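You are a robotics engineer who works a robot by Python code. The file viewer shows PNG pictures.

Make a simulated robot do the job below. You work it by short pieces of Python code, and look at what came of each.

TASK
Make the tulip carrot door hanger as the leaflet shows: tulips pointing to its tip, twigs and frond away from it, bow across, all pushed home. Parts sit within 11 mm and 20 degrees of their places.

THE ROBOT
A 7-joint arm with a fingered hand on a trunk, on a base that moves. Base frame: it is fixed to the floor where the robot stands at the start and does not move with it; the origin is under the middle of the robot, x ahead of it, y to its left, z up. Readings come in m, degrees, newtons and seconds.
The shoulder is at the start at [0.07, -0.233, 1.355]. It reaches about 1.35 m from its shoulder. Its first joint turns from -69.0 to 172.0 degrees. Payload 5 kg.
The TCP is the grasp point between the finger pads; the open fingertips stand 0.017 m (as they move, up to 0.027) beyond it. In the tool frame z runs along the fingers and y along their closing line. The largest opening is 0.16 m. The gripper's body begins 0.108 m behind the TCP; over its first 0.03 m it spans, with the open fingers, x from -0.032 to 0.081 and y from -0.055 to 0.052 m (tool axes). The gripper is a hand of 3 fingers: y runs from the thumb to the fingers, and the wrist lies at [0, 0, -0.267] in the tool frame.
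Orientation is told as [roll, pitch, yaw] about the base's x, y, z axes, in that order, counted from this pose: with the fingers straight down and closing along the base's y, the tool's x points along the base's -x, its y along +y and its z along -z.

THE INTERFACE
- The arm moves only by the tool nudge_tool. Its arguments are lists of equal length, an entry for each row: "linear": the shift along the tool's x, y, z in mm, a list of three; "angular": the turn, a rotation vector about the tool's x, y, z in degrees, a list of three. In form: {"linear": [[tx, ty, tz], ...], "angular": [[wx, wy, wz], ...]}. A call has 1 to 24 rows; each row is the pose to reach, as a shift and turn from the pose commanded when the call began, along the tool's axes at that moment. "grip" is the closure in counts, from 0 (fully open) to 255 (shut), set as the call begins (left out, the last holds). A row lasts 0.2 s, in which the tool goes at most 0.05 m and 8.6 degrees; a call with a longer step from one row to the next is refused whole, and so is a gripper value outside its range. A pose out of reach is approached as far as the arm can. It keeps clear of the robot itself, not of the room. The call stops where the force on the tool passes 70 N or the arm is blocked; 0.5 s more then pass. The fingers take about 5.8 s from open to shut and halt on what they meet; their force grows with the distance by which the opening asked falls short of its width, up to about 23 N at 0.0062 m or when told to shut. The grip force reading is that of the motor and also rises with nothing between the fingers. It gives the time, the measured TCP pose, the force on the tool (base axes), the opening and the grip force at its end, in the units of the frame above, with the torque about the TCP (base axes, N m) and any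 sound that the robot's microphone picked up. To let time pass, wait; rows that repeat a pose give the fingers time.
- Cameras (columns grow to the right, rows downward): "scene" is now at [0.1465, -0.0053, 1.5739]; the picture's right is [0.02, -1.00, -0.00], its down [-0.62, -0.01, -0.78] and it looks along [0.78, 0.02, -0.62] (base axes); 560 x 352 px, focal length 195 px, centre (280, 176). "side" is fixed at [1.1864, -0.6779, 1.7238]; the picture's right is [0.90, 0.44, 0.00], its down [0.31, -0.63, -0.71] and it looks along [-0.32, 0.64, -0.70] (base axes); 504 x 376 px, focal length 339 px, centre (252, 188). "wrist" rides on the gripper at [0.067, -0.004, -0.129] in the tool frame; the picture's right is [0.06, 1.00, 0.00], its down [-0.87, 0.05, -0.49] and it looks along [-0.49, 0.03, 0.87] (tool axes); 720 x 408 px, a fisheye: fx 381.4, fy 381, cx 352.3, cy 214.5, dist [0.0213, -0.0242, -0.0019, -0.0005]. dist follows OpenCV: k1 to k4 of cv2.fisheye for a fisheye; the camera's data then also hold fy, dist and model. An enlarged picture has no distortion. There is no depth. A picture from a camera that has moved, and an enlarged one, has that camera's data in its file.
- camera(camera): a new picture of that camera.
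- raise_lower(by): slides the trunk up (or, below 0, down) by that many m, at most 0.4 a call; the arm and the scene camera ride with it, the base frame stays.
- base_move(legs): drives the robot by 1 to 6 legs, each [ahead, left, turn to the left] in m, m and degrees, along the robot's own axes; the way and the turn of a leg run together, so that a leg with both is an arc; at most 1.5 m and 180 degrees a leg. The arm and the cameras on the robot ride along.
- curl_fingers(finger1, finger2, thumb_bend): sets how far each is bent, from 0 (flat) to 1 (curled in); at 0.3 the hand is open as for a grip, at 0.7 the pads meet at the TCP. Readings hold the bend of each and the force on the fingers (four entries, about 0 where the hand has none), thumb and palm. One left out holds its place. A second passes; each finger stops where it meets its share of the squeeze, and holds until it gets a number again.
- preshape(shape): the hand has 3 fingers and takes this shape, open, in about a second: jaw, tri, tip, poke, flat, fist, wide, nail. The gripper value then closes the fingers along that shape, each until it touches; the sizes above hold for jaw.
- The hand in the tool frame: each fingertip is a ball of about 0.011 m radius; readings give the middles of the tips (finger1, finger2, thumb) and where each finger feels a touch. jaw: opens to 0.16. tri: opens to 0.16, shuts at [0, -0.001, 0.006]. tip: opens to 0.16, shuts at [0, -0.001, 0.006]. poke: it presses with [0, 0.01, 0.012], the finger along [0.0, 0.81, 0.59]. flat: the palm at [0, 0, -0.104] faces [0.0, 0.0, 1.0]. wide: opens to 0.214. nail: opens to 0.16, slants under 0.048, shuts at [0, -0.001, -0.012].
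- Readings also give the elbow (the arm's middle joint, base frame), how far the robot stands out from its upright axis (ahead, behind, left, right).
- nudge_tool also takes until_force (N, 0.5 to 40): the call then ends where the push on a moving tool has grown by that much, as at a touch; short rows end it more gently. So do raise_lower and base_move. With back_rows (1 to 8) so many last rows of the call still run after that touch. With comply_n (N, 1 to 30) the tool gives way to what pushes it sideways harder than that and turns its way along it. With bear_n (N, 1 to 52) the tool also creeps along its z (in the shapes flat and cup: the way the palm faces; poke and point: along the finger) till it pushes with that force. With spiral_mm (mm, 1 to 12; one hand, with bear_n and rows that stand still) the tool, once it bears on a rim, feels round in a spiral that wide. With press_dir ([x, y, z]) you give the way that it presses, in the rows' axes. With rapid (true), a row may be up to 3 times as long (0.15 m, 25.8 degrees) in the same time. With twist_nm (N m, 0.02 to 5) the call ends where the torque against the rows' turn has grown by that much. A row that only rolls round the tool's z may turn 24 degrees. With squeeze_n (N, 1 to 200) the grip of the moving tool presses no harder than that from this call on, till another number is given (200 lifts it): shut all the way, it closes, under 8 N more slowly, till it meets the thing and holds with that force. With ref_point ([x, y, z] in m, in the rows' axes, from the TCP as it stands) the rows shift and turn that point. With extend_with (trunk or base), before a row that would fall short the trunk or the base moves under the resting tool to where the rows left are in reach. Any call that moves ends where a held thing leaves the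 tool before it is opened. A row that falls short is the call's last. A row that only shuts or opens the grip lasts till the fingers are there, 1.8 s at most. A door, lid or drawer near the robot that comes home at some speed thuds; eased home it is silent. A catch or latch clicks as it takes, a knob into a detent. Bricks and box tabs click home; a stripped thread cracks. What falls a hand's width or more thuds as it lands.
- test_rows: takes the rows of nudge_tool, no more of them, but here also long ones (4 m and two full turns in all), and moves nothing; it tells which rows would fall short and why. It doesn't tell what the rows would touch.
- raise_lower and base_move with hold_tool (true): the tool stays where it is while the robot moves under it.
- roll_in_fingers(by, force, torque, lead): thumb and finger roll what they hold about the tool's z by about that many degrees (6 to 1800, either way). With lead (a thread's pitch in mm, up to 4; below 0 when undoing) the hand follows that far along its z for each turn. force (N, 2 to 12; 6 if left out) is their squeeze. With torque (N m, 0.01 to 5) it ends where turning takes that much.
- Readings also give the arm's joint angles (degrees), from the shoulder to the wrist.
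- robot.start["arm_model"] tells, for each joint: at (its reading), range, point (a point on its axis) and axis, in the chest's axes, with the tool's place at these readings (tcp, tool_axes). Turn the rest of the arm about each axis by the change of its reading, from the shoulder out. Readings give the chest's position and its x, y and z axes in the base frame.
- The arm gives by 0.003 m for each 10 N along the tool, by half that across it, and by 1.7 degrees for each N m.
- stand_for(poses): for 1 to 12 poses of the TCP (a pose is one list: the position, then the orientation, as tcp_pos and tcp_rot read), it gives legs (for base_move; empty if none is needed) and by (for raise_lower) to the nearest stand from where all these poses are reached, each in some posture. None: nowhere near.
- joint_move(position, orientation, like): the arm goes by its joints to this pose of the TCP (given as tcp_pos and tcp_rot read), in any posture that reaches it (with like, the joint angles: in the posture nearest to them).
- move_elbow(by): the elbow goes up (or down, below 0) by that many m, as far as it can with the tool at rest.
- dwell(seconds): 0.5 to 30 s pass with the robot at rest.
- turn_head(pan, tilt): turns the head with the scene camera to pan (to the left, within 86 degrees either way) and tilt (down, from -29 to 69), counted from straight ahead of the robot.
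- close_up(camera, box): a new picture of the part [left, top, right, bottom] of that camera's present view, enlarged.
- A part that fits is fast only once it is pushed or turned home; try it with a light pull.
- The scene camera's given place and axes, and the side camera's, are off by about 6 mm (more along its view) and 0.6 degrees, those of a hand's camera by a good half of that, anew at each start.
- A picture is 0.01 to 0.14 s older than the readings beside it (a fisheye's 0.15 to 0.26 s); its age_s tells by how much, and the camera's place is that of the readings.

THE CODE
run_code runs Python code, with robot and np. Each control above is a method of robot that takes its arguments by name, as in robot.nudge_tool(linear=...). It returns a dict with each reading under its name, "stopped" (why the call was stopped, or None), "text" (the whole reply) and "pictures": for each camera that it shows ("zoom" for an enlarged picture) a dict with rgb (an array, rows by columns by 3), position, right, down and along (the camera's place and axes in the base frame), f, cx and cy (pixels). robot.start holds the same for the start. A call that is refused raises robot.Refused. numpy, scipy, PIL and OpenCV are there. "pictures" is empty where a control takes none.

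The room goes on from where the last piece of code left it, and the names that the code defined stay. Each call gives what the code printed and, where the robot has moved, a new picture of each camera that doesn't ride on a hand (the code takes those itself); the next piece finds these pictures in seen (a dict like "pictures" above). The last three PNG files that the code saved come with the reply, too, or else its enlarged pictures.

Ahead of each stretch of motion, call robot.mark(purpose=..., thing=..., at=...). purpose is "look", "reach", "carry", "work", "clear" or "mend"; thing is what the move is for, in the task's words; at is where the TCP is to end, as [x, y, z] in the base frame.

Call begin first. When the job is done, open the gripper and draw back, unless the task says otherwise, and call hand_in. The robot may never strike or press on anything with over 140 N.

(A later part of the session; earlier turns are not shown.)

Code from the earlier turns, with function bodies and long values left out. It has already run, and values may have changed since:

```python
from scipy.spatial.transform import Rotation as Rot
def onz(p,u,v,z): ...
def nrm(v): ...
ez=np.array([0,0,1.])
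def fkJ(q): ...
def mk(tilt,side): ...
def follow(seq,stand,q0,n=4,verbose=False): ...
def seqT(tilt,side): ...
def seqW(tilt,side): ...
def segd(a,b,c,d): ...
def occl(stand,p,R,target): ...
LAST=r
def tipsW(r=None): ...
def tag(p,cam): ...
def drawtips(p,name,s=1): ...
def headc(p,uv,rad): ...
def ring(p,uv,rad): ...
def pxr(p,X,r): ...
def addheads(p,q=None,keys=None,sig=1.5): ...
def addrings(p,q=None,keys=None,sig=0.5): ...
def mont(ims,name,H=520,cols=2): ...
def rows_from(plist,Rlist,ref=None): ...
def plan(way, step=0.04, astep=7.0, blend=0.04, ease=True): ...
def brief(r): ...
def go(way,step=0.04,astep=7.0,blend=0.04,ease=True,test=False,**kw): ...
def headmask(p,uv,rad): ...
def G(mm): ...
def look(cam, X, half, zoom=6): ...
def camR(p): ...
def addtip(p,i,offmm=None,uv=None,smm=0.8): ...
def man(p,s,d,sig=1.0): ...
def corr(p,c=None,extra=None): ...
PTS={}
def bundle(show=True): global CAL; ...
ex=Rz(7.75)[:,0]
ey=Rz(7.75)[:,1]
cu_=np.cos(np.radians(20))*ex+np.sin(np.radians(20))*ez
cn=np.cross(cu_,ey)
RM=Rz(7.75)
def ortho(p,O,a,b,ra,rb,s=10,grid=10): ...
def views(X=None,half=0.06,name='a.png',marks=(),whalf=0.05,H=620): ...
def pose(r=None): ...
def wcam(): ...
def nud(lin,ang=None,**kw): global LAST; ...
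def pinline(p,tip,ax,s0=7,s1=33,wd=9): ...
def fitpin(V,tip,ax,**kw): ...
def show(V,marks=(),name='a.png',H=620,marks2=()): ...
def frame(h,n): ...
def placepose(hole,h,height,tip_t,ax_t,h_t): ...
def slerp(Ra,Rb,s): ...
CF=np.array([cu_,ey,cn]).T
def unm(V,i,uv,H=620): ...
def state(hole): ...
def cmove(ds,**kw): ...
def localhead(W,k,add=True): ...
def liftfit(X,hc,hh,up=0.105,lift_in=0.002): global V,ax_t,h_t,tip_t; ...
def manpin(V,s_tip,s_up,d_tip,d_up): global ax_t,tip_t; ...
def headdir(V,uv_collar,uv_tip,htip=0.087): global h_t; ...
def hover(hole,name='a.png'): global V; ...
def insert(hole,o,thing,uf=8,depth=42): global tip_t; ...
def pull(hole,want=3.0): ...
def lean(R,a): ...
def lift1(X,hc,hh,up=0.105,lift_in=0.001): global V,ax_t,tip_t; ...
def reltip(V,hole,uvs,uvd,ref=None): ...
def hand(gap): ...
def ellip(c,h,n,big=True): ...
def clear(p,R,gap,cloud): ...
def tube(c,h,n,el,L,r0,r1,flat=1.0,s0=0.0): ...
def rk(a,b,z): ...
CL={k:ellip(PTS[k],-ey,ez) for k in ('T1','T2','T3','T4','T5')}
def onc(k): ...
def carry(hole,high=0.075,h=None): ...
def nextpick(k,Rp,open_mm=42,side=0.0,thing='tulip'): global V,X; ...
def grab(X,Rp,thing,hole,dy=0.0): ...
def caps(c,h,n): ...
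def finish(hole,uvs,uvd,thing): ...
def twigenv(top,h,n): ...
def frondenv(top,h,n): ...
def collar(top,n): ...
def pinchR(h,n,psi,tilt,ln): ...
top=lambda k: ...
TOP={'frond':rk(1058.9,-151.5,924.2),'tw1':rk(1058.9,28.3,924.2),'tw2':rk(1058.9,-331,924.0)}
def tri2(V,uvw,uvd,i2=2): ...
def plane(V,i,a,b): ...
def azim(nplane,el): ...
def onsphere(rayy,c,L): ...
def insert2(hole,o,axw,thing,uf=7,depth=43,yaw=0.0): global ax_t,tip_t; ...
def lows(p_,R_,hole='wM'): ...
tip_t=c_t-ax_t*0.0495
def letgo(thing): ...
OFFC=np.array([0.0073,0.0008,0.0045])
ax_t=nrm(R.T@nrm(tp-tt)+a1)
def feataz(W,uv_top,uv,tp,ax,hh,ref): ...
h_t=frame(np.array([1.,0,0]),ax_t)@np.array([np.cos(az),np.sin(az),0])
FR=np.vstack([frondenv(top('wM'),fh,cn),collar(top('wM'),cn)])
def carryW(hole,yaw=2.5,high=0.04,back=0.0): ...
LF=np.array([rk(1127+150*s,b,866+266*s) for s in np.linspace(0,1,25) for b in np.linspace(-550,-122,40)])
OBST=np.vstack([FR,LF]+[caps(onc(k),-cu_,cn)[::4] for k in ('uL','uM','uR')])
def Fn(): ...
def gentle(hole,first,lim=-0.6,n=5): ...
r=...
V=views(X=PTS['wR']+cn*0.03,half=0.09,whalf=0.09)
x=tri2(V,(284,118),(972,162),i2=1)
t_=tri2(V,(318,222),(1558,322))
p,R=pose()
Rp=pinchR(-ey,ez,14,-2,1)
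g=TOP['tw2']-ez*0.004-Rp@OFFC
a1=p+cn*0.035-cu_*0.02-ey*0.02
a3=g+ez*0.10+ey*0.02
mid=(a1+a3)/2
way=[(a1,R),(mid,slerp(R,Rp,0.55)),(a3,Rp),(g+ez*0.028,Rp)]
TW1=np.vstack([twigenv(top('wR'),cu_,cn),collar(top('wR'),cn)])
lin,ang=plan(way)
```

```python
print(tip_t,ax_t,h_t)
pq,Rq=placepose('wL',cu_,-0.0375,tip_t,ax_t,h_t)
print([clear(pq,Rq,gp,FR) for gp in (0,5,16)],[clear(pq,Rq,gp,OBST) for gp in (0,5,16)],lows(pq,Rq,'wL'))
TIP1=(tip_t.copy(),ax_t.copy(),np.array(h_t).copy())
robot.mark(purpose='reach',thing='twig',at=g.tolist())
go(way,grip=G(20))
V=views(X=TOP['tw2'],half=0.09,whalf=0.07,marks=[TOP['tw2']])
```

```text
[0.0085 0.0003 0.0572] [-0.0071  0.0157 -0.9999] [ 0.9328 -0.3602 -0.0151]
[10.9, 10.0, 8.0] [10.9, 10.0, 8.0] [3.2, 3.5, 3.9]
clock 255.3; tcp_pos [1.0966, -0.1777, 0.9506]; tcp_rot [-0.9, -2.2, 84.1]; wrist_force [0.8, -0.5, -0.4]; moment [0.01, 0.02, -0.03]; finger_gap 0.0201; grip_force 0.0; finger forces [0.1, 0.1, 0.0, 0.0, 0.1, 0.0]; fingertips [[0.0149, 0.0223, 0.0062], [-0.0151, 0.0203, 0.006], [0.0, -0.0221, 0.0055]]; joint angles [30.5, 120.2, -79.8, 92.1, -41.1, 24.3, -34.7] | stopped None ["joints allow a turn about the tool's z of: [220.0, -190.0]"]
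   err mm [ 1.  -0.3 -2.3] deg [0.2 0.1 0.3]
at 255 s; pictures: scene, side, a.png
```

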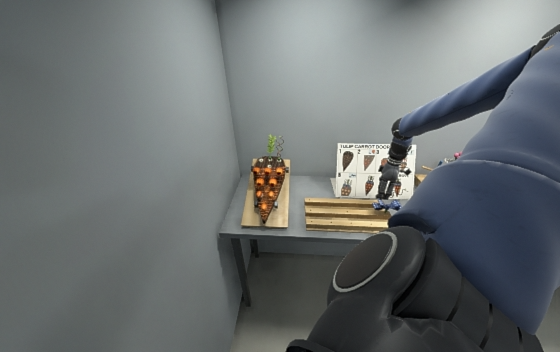

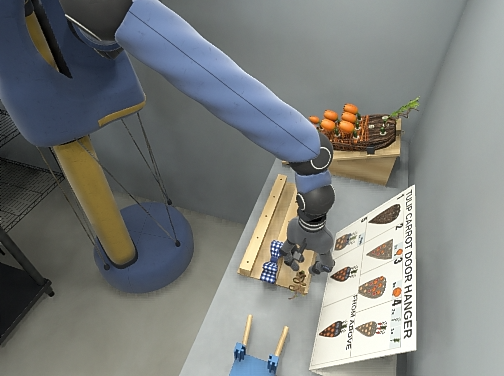

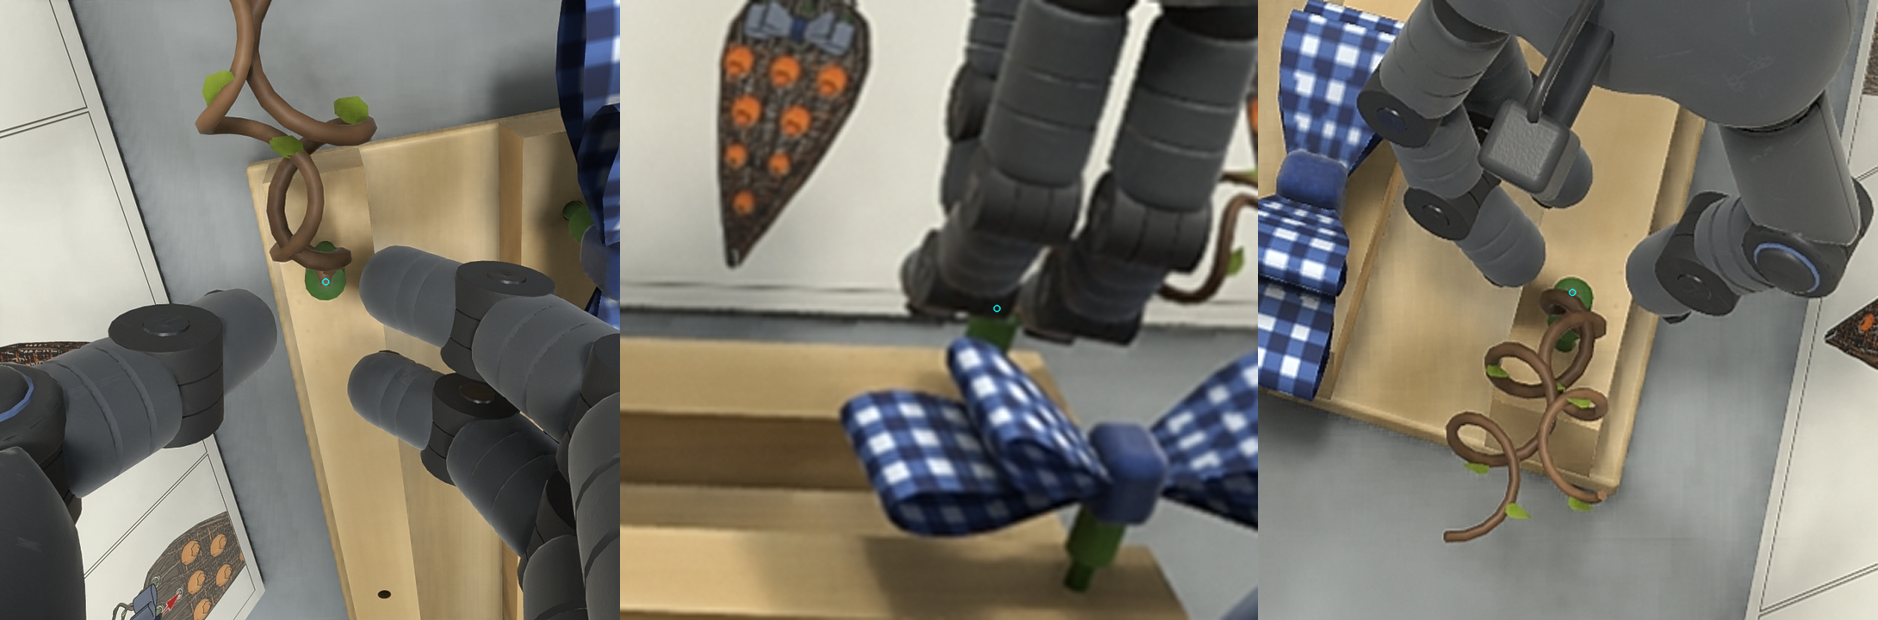

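```python
tp=onz(corr(V[0]),*unm(V,0,(325,282)),0.9242);print((tp-TOP['tw2'])*1000)
print(feataz(V[0],unm(V,0,(325,282)),unm(V,0,(286,147)),tp,ez,0.024,-ey))
g=tp-ez*0.004-Rp@OFFC
robot.mark(purpose='reach',thing='twig',at=g.tolist())
r=go([(g,Rp)],step=0.008,until_force=3,grip=G(16))
if not r['stopped']:
    r=nud([[0,0,0]],grip=255)
V=views(X=TOP['tw2'],half=0.07,whalf=0.07,marks=[tp])
```

```text
[0.0812 0.1041 0.2   ]
(np.float64(2.049269399055919), array([42.8,  1.5, 24. ]))
clock 257.0; tcp_pos [1.0965, -0.1773, 0.9249]; tcp_rot [-0.8, -2.2, 83.5]; wrist_force [-0.3, -0.1, 0.4]; moment [0.01, -0.02, 0.03]; finger_gap 0.0161; grip_force 0.1; finger forces [0.0, 0.0, 0.0, 0.0, 0.0, 0.1]; fingertips [[0.0151, 0.0179, 0.0066], [-0.0154, 0.0184, 0.0054], [-0.0002, -0.0194, 0.005]]; joint angles [30.8, 118.5, -81.3, 91.6, -39.8, 23.2, -33.8] | stopped None ["joints allow a turn about the tool's z of: [220.0, -190.0]"]
   err mm [0.7 0.5 0.4] deg [ 0.2  0.2 -0.2]
clock 258.6; tcp_pos [1.0971, -0.1771, 0.9252]; tcp_rot [-0.7, -2.2, 83.6]; wrist_force [1.3, 0.1, 0.0]; moment [-0.06, 0.04, 0.02]; finger_gap 0.0007; grip_force 23.1; finger forces [15.4, 0.1, 0.0, 0.0, 20.2, 0.1]; fingertips [[0.0149, 0.0147, 0.0075], [-0.0151, 0.0016, 0.0032], [0.0005, -0.009, 0.0038]]; joint angles [30.8, 118.5, -81.3, 91.4, -39.9, 23.3, -33.9] | stopped None ['mean force: [0.29, -0.24, 0.16]', 'touch: [[0.0121, 0.0078, 0.0069], -, [0.0017, -0.0015, 0.0027]]', "joints allow a turn about the tool's z of: [220.0, -190.0]"]
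at 259 s; pictures: scene, side, a.png
```

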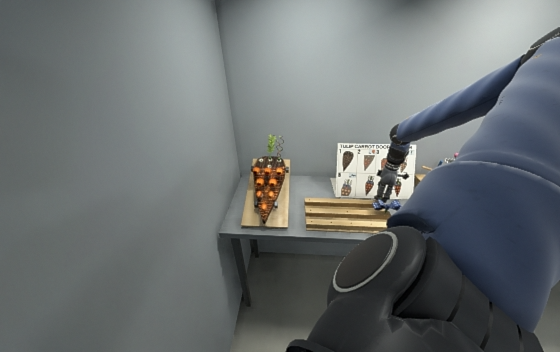

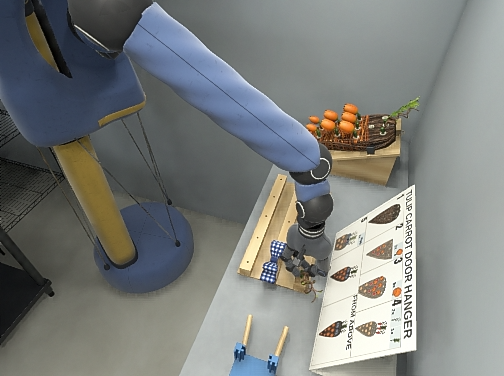

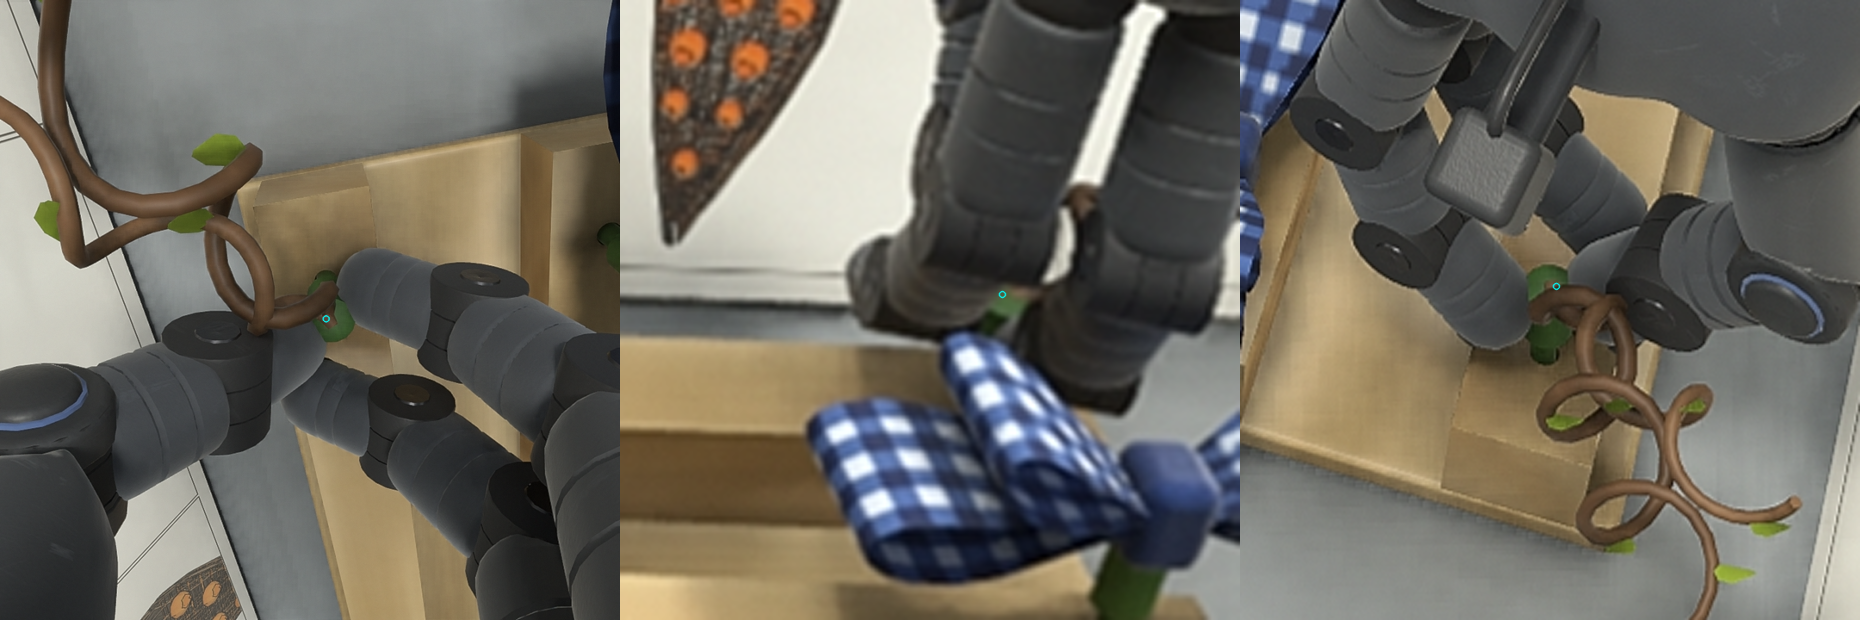

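```python
print(feataz(V[0],unm(V,0,(331,319)),unm(V,0,(190,222)),tp,ez,0.024,-ey))
p,R=pose()
tip_t=R.T@(tp-ez*0.0565-p);ax_t=R.T@ez
robot.mark(purpose='carry',thing='twig',at=(PTS['wL']+cn*0.067).tolist())
r=go([(p+ez*0.035+ex*0.001,R),(p+ez*0.10+ex*0.001,R)],step=0.02,blend=0)
p,R=pose();tip=p+R@tip_t
V=views(X=tip+ez*0.03,half=0.07,whalf=0.07,marks=[tip,tip+ez*0.0565])
```

```text
(np.float64(29.480087618790773), array([36.5, 20.6, 24. ]))
clock 260.4; tcp_pos [1.0945, -0.1777, 1.0262]; tcp_rot [-1.0, -2.2, 83.6]; wrist_force [-1.0, 0.2, 0.1]; moment [0.01, 0.01, -0.02]; finger_gap 0.0009; grip_force 23.0; finger forces [16.7, 0.0, 0.0, 0.0, 21.2, 0.0]; fingertips [[0.0149, 0.0147, 0.0075], [-0.0151, 0.0016, 0.0032], [-0.0006, -0.0086, 0.0029]]; joint angles [29.1, 125.1, -74.7, 93.3, -45.4, 28.2, -35.2] | stopped None ['touch: [[0.0114, 0.0091, 0.0061], -, [0.0018, -0.0011, 0.0042]]', "joints allow a turn about the tool's z of: [220.0, -190.0]"]
   err mm [-3.  -1.2  0.9] deg [ 0.  -0.1 -0. ]
at 260 s; pictures: scene, side, a.png
```

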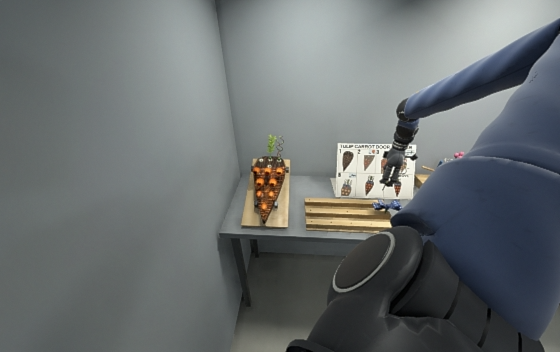

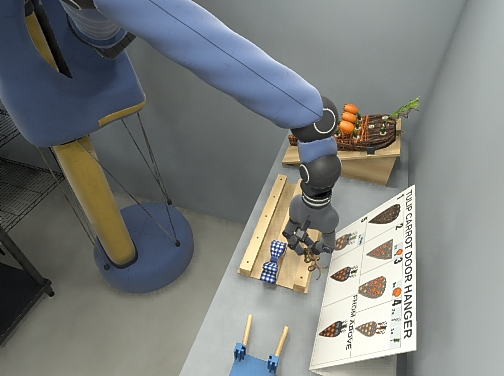

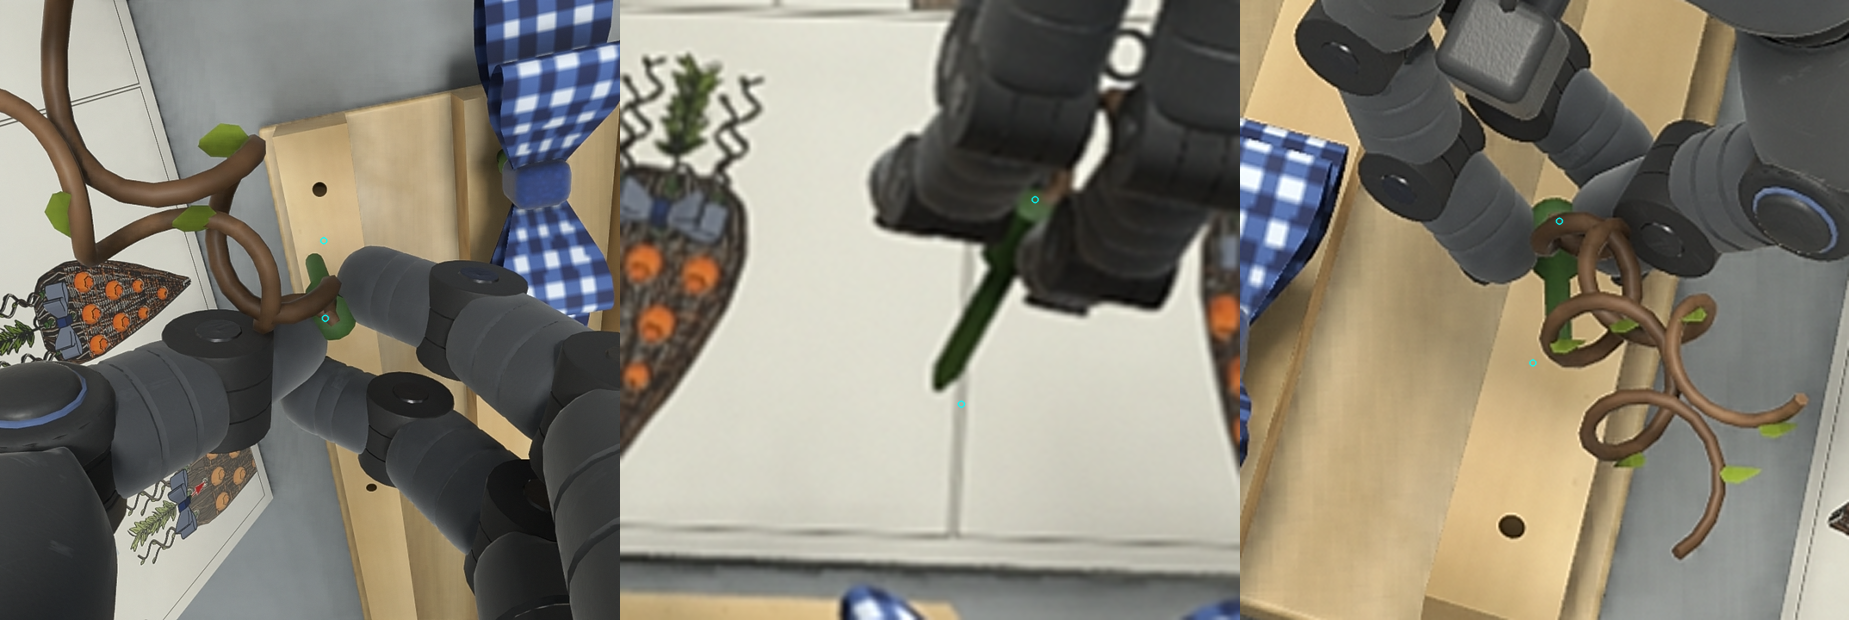

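```python
p,R=pose()
xt=tri2(V,(314,256),(937,391),i2=1)
xtop=tri2(V,(335,320),(1553,217))
print('len',np.linalg.norm(xtop-xt),R.T@(xt-p),R.T@nrm(xtop-xt))
ns=np.array([plane(V,0,(314,256),(335,320)),plane(V,1,(937,391),(1003,258)),plane(V,2,(1562,340),(1553,217))])
u_,s_,vt=np.linalg.svd(ns);d=vt[-1]*np.sign(vt[-1][2]);print(s_,R.T@d)
ax=nrm(d+nrm(xtop-xt));tip_t=R.T@(xt-p);ax_t=R.T@ax
az,v=feataz(V[0],unm(V,0,(335,320)),unm(V,0,(195,217)),xt+ax*0.0565,ax,0.024,R[:,0]);print(az,v)
lf=tri2(V,(195,217),(1624,326));print(frame(R[:,0],ax).T@(lf-xtop)*1000)
h_t=R.T@frame(R[:,0],ax)@np.array([np.cos(np.radians(az-1.8)),np.sin(np.radians(az-1.8)),0]);print(tip_t,ax_t,h_t)
for yaw in (0,3,6,9):
    pq,Rq=placepose('wL',Rot.from_rotvec(cn*np.radians(yaw)).apply(cu_),-0.0375,tip_t,ax_t,h_t)
    print(yaw,[clear(pq,Rq,gp,FR) for gp in (0,5,16)],[clear(pq,Rq,gp,OBST) for gp in (0,5,16)],lows(pq,Rq,'wL'))
```

```text
[1060.8 -327.4  969.4] [0.3, 0.3]
[1055.1 -328.5 1021.2] [0.3, 0.3]
len 0.05211159033951141 [0.0054 0.0001 0.0568] [ 0.0092  0.0848 -0.9964]
[1.6132 0.6302 0.0211] [ 0.017   0.1066 -0.9942]
45.56629539543523 [30.9 31.6 24. ]
[1076.5 -367.2 1043.7] [0.0, 0.0]
[31.0832 32.7487 20.6853]
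[0.0054 0.0001 0.0568] [ 0.0131  0.0957 -0.9953] [ 0.7221 -0.6894 -0.0568]
0 [18.8, 18.1, 16.8] [18.8, 18.1, 16.8] [3.7, 3.3, 1.6]
3 [18.1, 17.4, 15.9] [18.1, 17.4, 15.9] [3.7, 3.3, 1.6]
6 [17.4, 16.6, 15.1] [17.4, 16.6, 15.1] [3.7, 3.3, 1.6]
9 [16.7, 15.9, 14.1] [16.7, 15.9, 14.1] [3.7, 3.3, 1.6]
at 260 s; pictures: none, as the robot has not moved
```

```python
OBST0=OBST.copy();OBST=np.vstack([OBST0,TW1])
pq,Rq=placepose('wL',cu_,-0.0375,tip_t,ax_t,h_t)
robot.mark(purpose='carry',thing='twig',at=pq.tolist())
carryW('wL',yaw=0.0,high=0.036,back=0.006)
```

```text
21 every row is in reach
fingertips at the last pose, as now bent (base frame): [[1.136, 0.443, 1.104], [1.119, 0.471, 1.101], [1.137, 0.47, 1.107]]
[(105.2, 109), (107.5, 112), (110.5, 114), (113.6, 116), (116.1, 117), (115.2, 112), (114.2, 107), (119.6, 102), (132.5, 97), (153.1, 101), (139.2, 122), (108.9, 130), (81.4, 100), (61.0, 74), (50.3, 57), (56.2, 43), (59.8, 43), (57.3, 35), (56.5, 45), (41.4, 45), (33.6, 33)]
clock 265.8; tcp_pos [1.1314, 0.4647, 1.109]; tcp_rot [-8.6, 15.2, 141.7]; wrist_force [0.2, 0.0, -0.9]; moment [0.02, 0.02, 0.01]; finger_gap 0.0004; grip_force 23.3; finger forces [17.1, 0.0, 0.0, 0.0, 21.4, 0.0]; fingertips [[0.0149, 0.0147, 0.0075], [-0.0151, 0.0016, 0.0032], [0.0, -0.0087, 0.0039]]; joint angles [-39.3, 135.6, 8.5, 86.7, -54.2, 18.1, -51.6] | stopped None ['touch: [[0.011, 0.0092, 0.006], -, [0.0023, -0.0014, 0.004]]', "joints allow a turn about the tool's z of: [230.0, -130.0]"]
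   err mm [ 1.6  1.3 -1.5] deg [-0.2 -0.1 -0.2]
   tip rel [1.2 0.9 8. ] F(u,l,n) [-0.1 -0.  -0.9] M [0.02 0.02 0.  ]
at 266 s; pictures: scene, side, a.png
```

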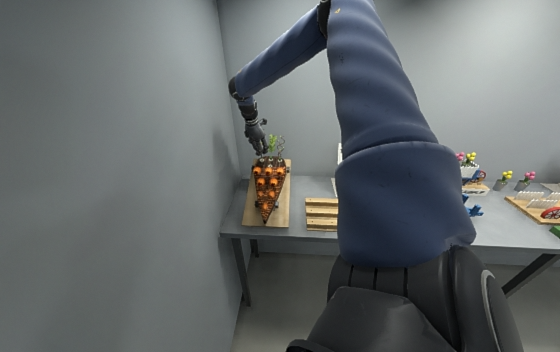

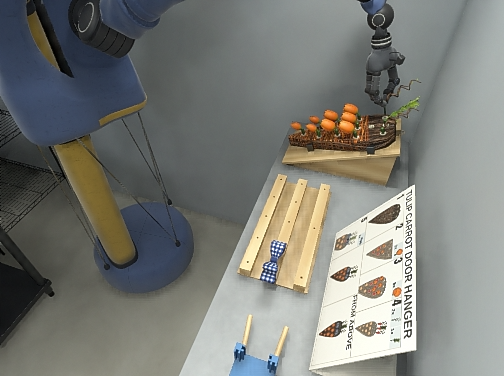

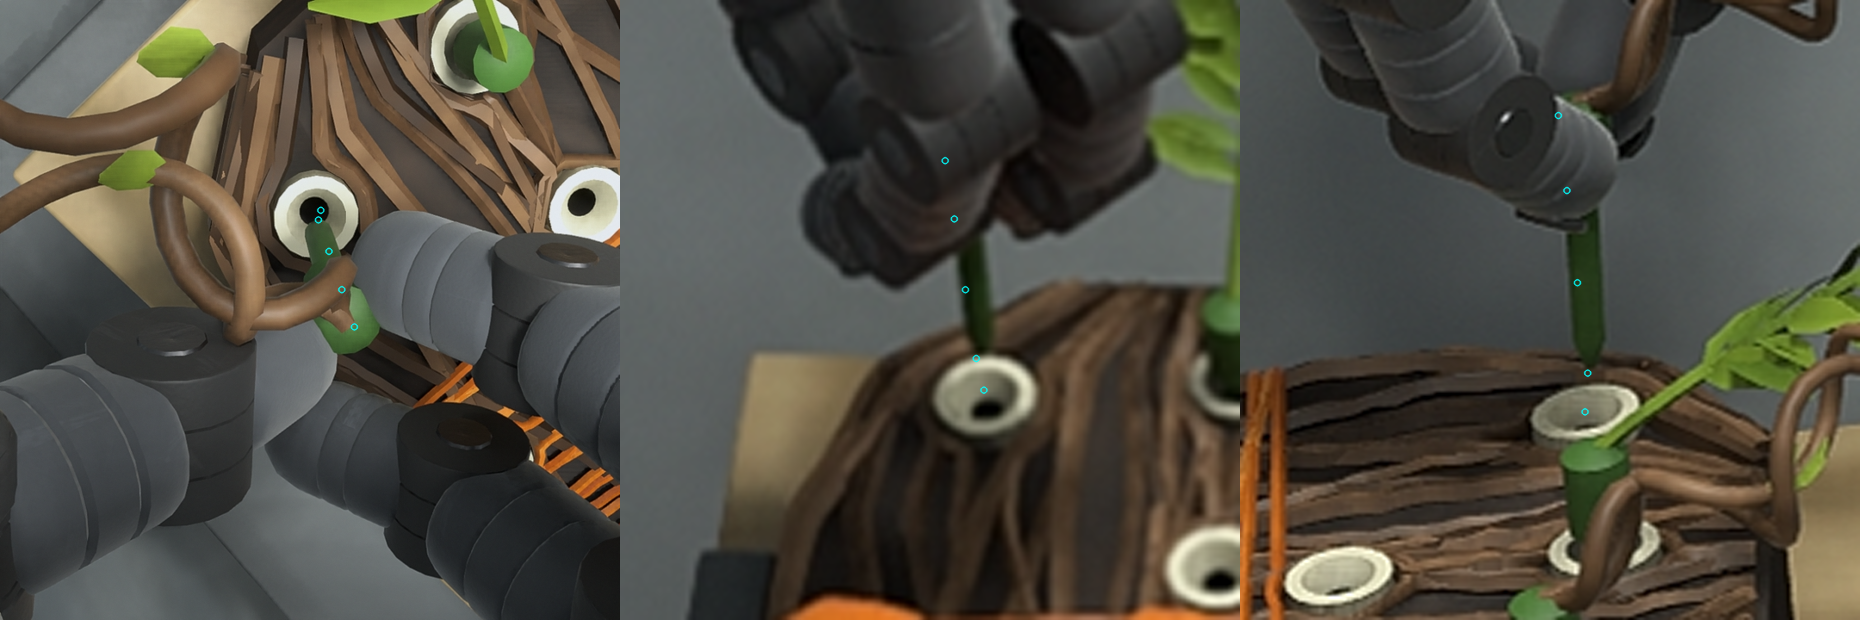

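```python
o=reltip(V,'wL',(985,355),(1592,368),ref='wL')
ns=np.array([plane(V,0,(318,224),(349,324)),plane(V,1,(970,252),(982,335)),plane(V,2,(1582,232),(1590,340))])
u_,s_,vt=np.linalg.svd(ns);d=vt[-1]*np.sign(vt[-1][2]);print(s_,np.degrees(CF.T@d))
d2=nrm(np.cross(ns[1],ns[2]));d2*=np.sign(d2[2]);print(np.degrees(CF.T@d2))
xt=PTS['wL']+CF@o/1000
xtop=tri2(V,(349,324),(1576,97));print(np.degrees(CF.T@nrm(xtop-xt)),np.linalg.norm(xtop-xt))
print(feataz(V[0],unm(V,0,(349,324)),unm(V,0,(131,170)),xt+d*0.0565,d,0.024,cu_))
print(feataz(V[0],unm(V,0,(349,324)),unm(V,0,(131,170)),xt+d2*0.0565,d2,0.024,cu_))
```

```text
scene bias px [ 2.33 -1.59]
tip rel [1.5 1.7 7.6] [0.9, 0.9]
[1.3734 1.0553 0.0042] [ 1.6662  0.0922 57.2715]
[ 1.7488  0.2595 57.2685]
[1185.5  299.7 1113.9] [0.5, 0.5]
[ 2.6622 -1.0176 57.2248] 0.060255229754681755
(np.float64(3.272321589478631), array([43.7,  2.5, 24. ]))
(np.float64(3.211378096499482), array([43.7,  2.4, 24. ]))
at 266 s; pictures: none, as the robot has not moved
```

```python
o=reltip(V,'wL',(985,355),(1592,368))
o=np.array([1.6,0.2,8.6])
ok,s=insert2('wL',o,d,'twig',uf=6,depth=42,yaw=-1.0);print(ok)
V=views(X=PTS['wL']+cn*0.02,half=0.06,whalf=0.06)
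```

```text
tip rel [ 2.2 -0.5  9.5] [0.2, 0.2]
turn [ 0.1 -1.7 -1. ]
clock 269.0; tcp_pos [1.143, 0.467, 1.0661]; tcp_rot [-10.0, 16.3, 140.7]; wrist_force [-1.9, 2.7, 0.5]; moment [0.04, 0.02, 0.0]; finger_gap 0.0004; grip_force 23.2; finger forces [17.2, 0.1, 0.1, 0.0, 24.4, 0.0]; fingertips [[0.0147, 0.0156, 0.0066], [-0.0151, 0.0016, 0.0032], [0.0, -0.009, 0.004]]; joint angles [-43.3, 134.9, 8.8, 86.1, -51.3, 14.5, -49.5] | stopped stopped in row 14: the force on the tool changed by as much as was asked; the commanded pose now lies on the row's line, as far along as the tool got ['touch: [[0.0107, 0.0076, 0.0058], -, [0.003, -0.0018, 0.004]]', "joints allow a turn about the tool's z of: [230.0, -130.0]", 'heard: snap', "stopped in row 14: the force on the tool changed by as much as was asked; the commanded pose now lies on the row's line, as far along as the tool got"]
   tip rel [ -0.1  -0.4 -36.2] F(u,l,n) [-1.3  2.9  1. ] M [ 0.04  0.01 -0.01]
True
at 269 s; pictures: scene, side, a.png
```

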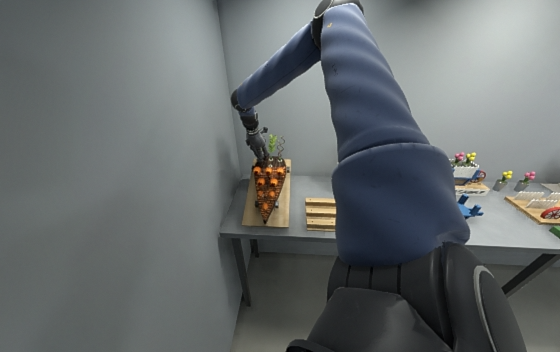

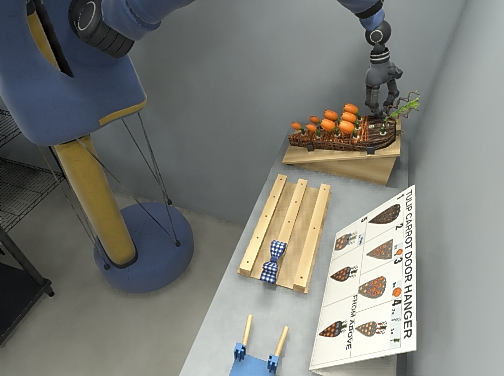

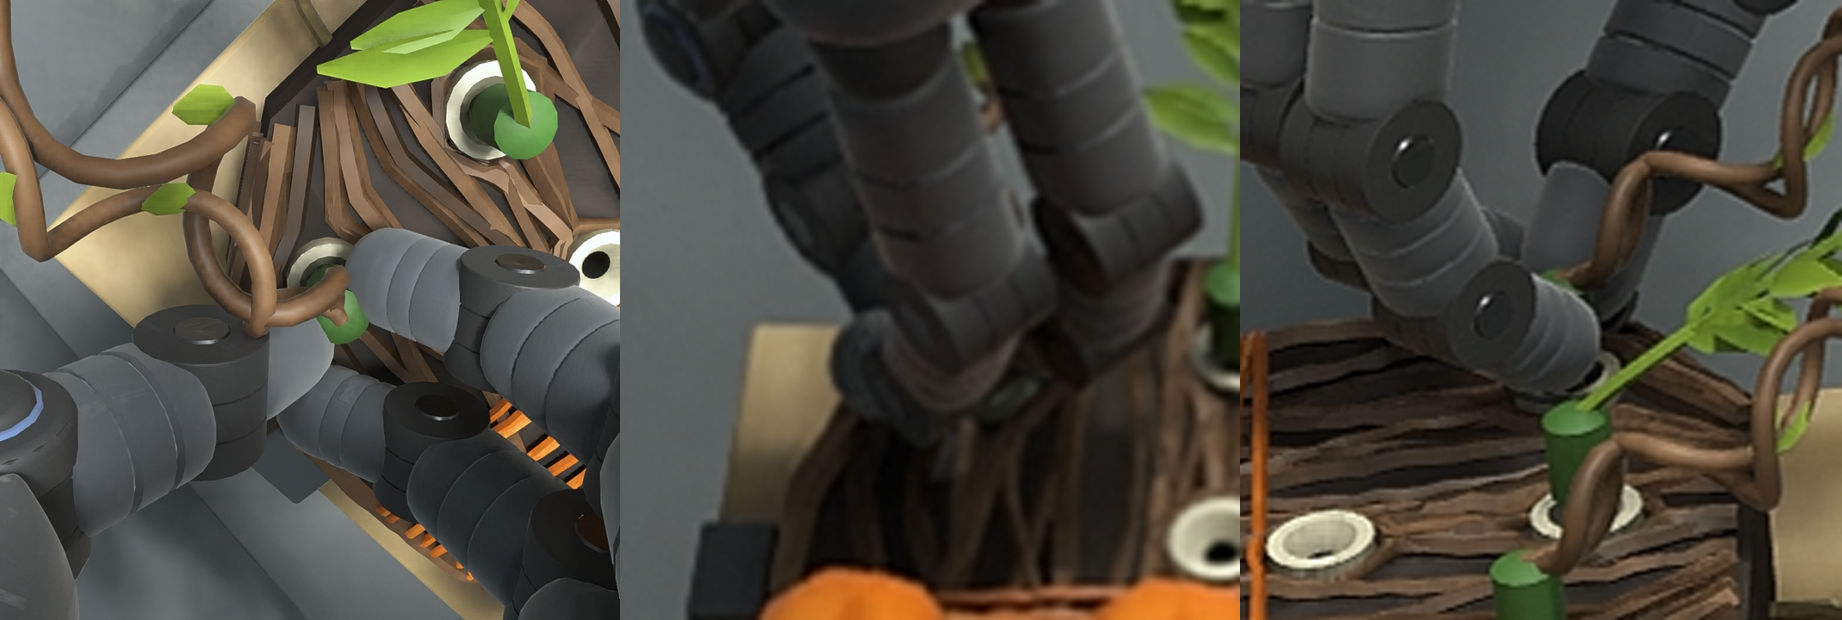

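```python
r=cmove([[0,0.3,-0.5],[0,0.6,-1.0]]+[[0,0.6,-1.0]]*2,squeeze_n=1.5);state('wL');print(Fn())
```

```text
clock 270.3; tcp_pos [1.1429, 0.4655, 1.0654]; tcp_rot [-9.9, 16.3, 140.7]; wrist_force [-3.2, 1.6, 2.6]; moment [-0.02, -0.01, 0.04]; finger_gap 0.0; grip_force 1.9; finger forces [3.8, 0.0, 0.0, 0.1, 6.7, 0.0]; fingertips [[0.0147, 0.0147, 0.0071], [-0.0152, 0.0088, 0.0053], [0.0001, -0.0107, 0.0045]]; joint angles [-43.3, 134.9, 8.8, 86.1, -51.3, 14.5, -49.6] | stopped None ['mean force: [-3.43, 2.05, 2.47]', 'touch: [[0.0109, 0.0076, 0.0057], -, [0.0047, -0.0055, 0.0047]]', "joints allow a turn about the tool's z of: [230.0, -130.0]"]
   tip rel [  0.1  -1.  -36.9] F(u,l,n) [-2.1  2.5  3.4] M [-0.01 -0.01  0.04]
3.4018985715407783
at 270 s; pictures: scene, side
```

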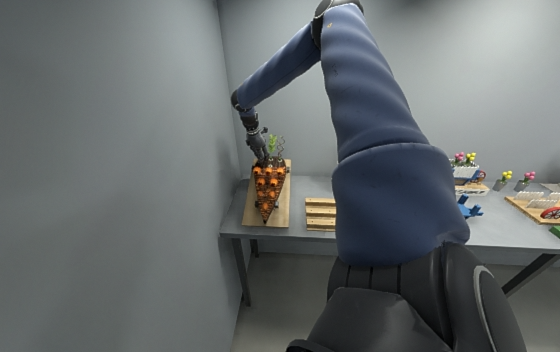

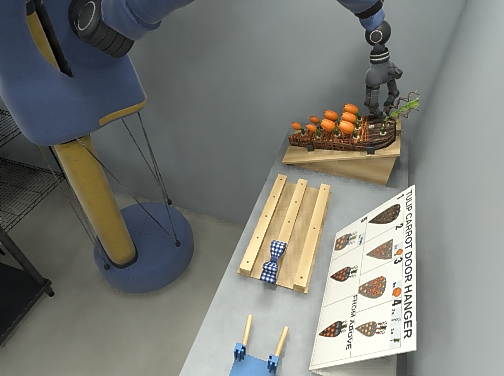

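```python
r=cmove([[-0.3,0.4,0.7],[-0.6,0.8,1.4]]+[[-0.6,0.8,2.2]]*4);state('wL');print(Fn())
for i in range(2):
    if 'pop' in r['text'] or Fn()<-0.7: break
    r=cmove([[0,0,0.4]]+[[0,0,0.8]]*3);state('wL');print(Fn())
```

```text
clock 271.6; tcp_pos [1.1426, 0.4647, 1.0655]; tcp_rot [-9.9, 16.4, 140.7]; wrist_force [-2.2, 0.0, 0.2]; moment [-0.01, 0.0, 0.01]; finger_gap 0.0001; grip_force 1.5; finger forces [3.7, 0.0, 0.1, 0.0, 4.3, 0.0]; fingertips [[0.0147, 0.0147, 0.0071], [-0.0152, 0.0088, 0.0053], [0.0001, -0.0107, 0.0045]]; joint angles [-43.3, 135.0, 8.8, 86.2, -51.4, 14.5, -49.5] | stopped None ['mean force: [-1.08, 0.12, 0.82]', 'touch: [[0.0104, 0.0078, 0.0055], -, [0.0065, -0.0063, 0.0022]]', "joints allow a turn about the tool's z of: [230.0, -130.0]"]
   tip rel [ -1.1  -1.8 -36.6] F(u,l,n) [-0.7  0.3  1.1] M [-0.01  0.    0.01]
1.091518887052985
clock 272.7; tcp_pos [1.1423, 0.4647, 1.0659]; tcp_rot [-9.9, 16.3, 140.7]; wrist_force [0.2, -0.5, -1.4]; moment [0.0, 0.02, 0.01]; finger_gap 0.0; grip_force 1.7; finger forces [3.6, 0.0, 0.0, 0.0, 3.6, 0.0]; fingertips [[0.0147, 0.0147, 0.0071], [-0.0152, 0.0088, 0.0053], [-0.0008, -0.012, 0.0053]]; joint angles [-43.1, 135.0, 8.8, 86.3, -51.5, 14.5, -49.4] | stopped None ['mean force: [-0.29, -0.55, -1.46]', 'touch: [[0.0114, 0.0087, 0.0061], -, [0.0069, -0.0061, 0.0016]]', "joints allow a turn about the tool's z of: [230.0, -130.0]"]
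   tip rel [ -1.2  -1.7 -36.1] F(u,l,n) [-0.8 -0.5 -1.2] M [0.01 0.02 0.01]
-1.2707011277898634
at 273 s; pictures: scene, side
```

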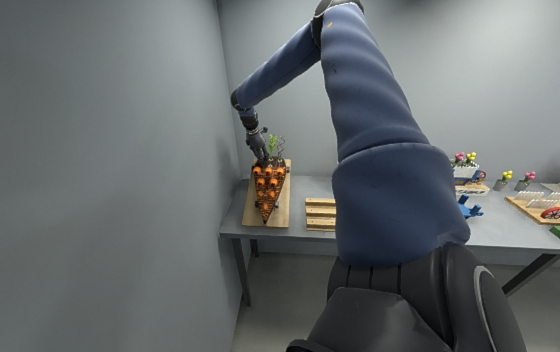

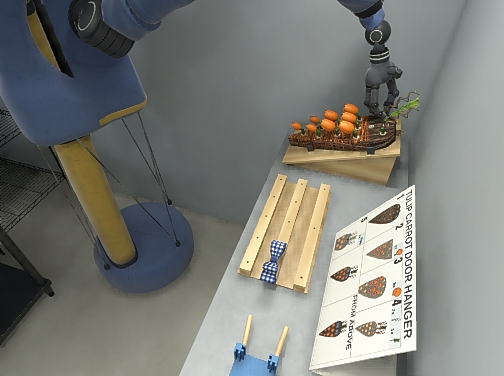

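```python
p,R=pose()
TW2=np.vstack([twigenv(top('wL'),cu_,cn),collar(top('wL'),cn)]);tw2e=twigenv(top('wL'),cu_,cn)
for a,b in ((0,0),(0.006,0.002),(0.012,0.004),(0.025,0.010),(0.04,0.017)):
    print(a,b,clear(p+cn*a-R[:,0]*b,R,16,tw2e),clear(p+cn*a-R[:,0]*b,R,16,collar(top('wL'),cn)),clear(p+cn*a-R[:,0]*b,R,16,OBST))
robot.mark(purpose='clear',thing='twig',at=(p+cn*0.04-R[:,0]*0.017).tolist())
r=cmove([[0,0,0]],grip=G(16));print(LAST['finger forces'],LAST['finger_gap'])
if 'pop' not in r['text'] and max(LAST['finger forces'])<0.8:
    p,R=pose()
    r=go([(p+cn*0.012-R[:,0]*0.004,R),(p+cn*0.04-R[:,0]*0.017,R)],step=0.014,blend=0,ease=False,squeeze_n=200)
V=views(X=PTS['wL']+cn*0.03,half=0.09,whalf=0.09)
```

```text
0 0 4.7 -0.7 18.6
0.006 0.002 4.9 0.1 20.7
0.012 0.004 6.1 3.9 22.9
0.025 0.01 13.4 13.8 32.5
0.04 0.017 24.9 27.3 34.7
clock 273.9; tcp_pos [1.1427, 0.4661, 1.0665]; tcp_rot [-9.9, 16.3, 140.7]; wrist_force [-0.1, -0.2, -0.1]; moment [0.01, 0.01, 0.02]; finger_gap 0.0156; grip_force 0.1; finger forces [0.0, 0.0, 0.0, 0.0, 0.0, 0.0]; fingertips [[0.0157, 0.0186, 0.007], [-0.0154, 0.0172, 0.0061], [0.0005, -0.0199, 0.0039]]; joint angles [-43.1, 135.0, 8.8, 86.3, -51.5, 14.5, -49.4] | stopped None ['mean force: [-0.03, -0.27, -0.46]', "joints allow a turn about the tool's z of: [230.0, -130.0]"]
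[0.0, 0.0, 0.0, 0.0, 0.0, 0.0] 0.0156
clock 275.9; tcp_pos [1.1153, 0.4739, 1.1003]; tcp_rot [-9.9, 16.3, 140.7]; wrist_force [0.9, 0.1, -0.4]; moment [-0.02, 0.0, -0.04]; finger_gap 0.0159; grip_force 0.1; finger forces [0.0, 0.0, 0.0, 0.0, 0.0, 0.0]; fingertips [[0.0152, 0.0189, 0.0059], [-0.0154, 0.0172, 0.0061], [0.0005, -0.0199, 0.0039]]; joint angles [-39.9, 136.2, 9.1, 89.1, -53.7, 15.2, -47.8] | stopped None ["joints allow a turn about the tool's z of: [230.0, -130.0]"]
   err mm [ 0.2 -0.1  0.2] deg [-0. -0.  0.]
at 276 s; pictures: scene, side, a.png
```

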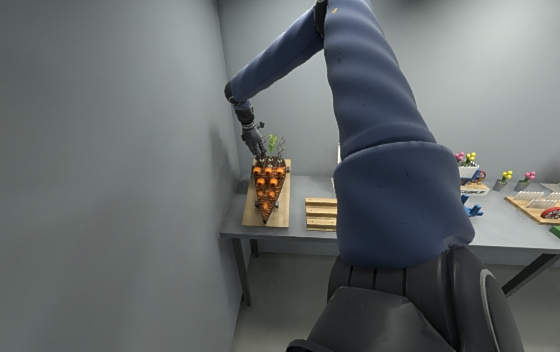

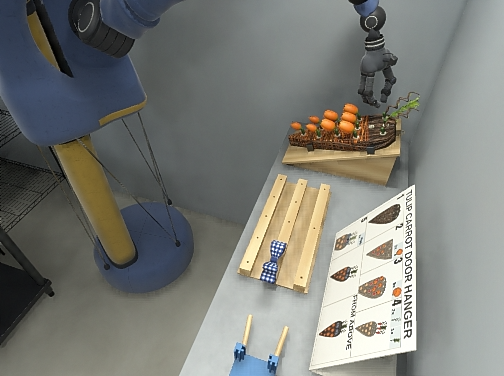

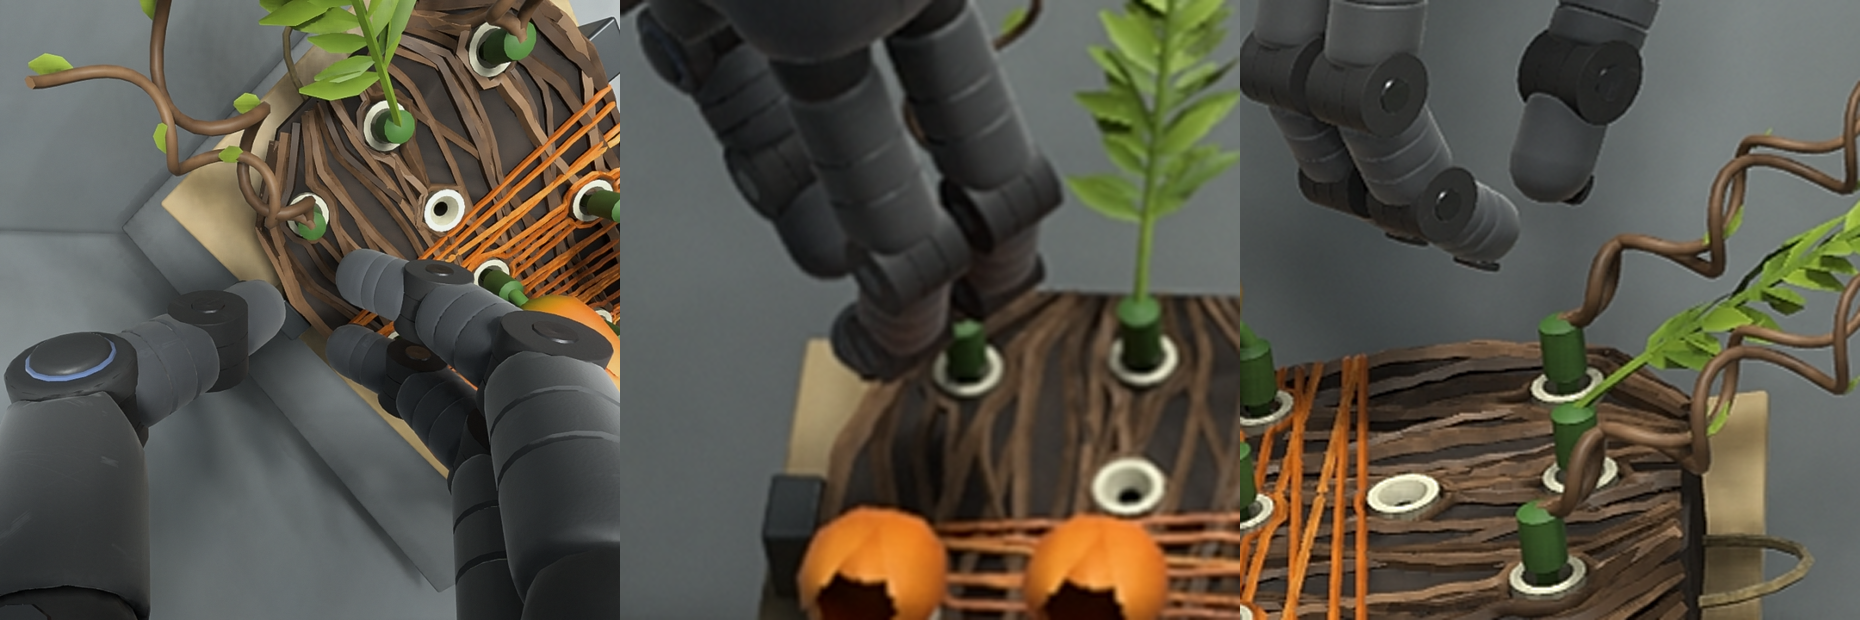

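```python
print(feataz(V[0],unm(V,0,(310,224)),unm(V,0,(231,154)),top('wL'),cn,0.024,cu_))
OBST=np.vstack([OBST0,TW1,TW2])
K=rk(978,-330,944)
S1=look('side',K,0.085);S2=look('side',rk(1200,-335,990),0.25)
print(show([S1,S2],marks=[K,K-ez*0.02,K-ez*0.048],H=800))
Rb=np.array([-ey,-ex,-ez]).T;print(np.linalg.det(Rb))
gb=K-ez*0.010+ez*0.0055
Rq=np.array([-ey,-cu_,-cn]).T;pq=PTS['bow']+cn*(0.019+0.010+0.0055)
print([clear(pq,Rq,gp,OBST) for gp in (22,30,36,44)])
p,R=pose()
a1=p+cn*0.03-cu_*0.005-ey*0.05
a3=gb+ez*0.10+ey*0.03
mid=(a1+a3)/2;mid[2]=1.11
way=[(a1,slerp(R,Rb,0.05)),(mid,slerp(R,Rb,0.6)),(a3,Rb),(gb+ez*0.045,Rb)]
go(way,test=True)
lin,ang=plan(way)
for l,a in zip(lin,ang):
    pk=p+R@np.array(l)/1000;Rk=R@Rot.from_rotvec(np.radians(a)).as_matrix()
    print((RM.T@pk*1000).round(0),clear(pk,Rk,44,OBST),clear(pk,Rk,44,CL['bow']))
```

```text
(np.float64(3.3661240393988843), array([40.4,  2.4, 24. ]))
[800, 796]
0.9999999999999998
[0.8, -1.9, -3.8, -6.1]
20 every row is in reach
fingertips at the last pose, as now bent (base frame): [[0.996, -0.212, 0.975], [0.993, -0.182, 0.975], [1.033, -0.192, 0.976]]
[1166.  306. 1107.] 23.2 556.1
[1157.  279. 1118.] 22.6 532.7
[1146.  243. 1124.] 35.4 500.1
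[1135.  205. 1123.] 31.9 464.2
[1123.  168. 1121.] 32.4 428.5
[1111.  130. 1118.] 53.3 393.5
[1100.   92. 1116.] 84.3 359.3
[1088.   55. 1114.] 112.3 324.6
[1076.   17. 1112.] 146.0 290.2
[1065.  -20. 1107.] 169.1 256.0
[1053.  -57. 1100.] 153.2 221.3
[1042.  -94. 1090.] 145.0 186.9
[1030. -131. 1081.] 146.7 154.8
[1019. -167. 1072.] 151.8 122.8
[1008. -204. 1063.] 157.1 93.1
[ 996. -241. 1054.] 162.4 70.4
[ 986. -277. 1044.] 166.6 57.9
[ 979. -305. 1023.] 161.9 38.6
[ 978. -322.  998.] 151.0 21.2
[ 978. -330.  985.] 144.2 16.0
at 276 s; pictures: scene, side, a.png
```

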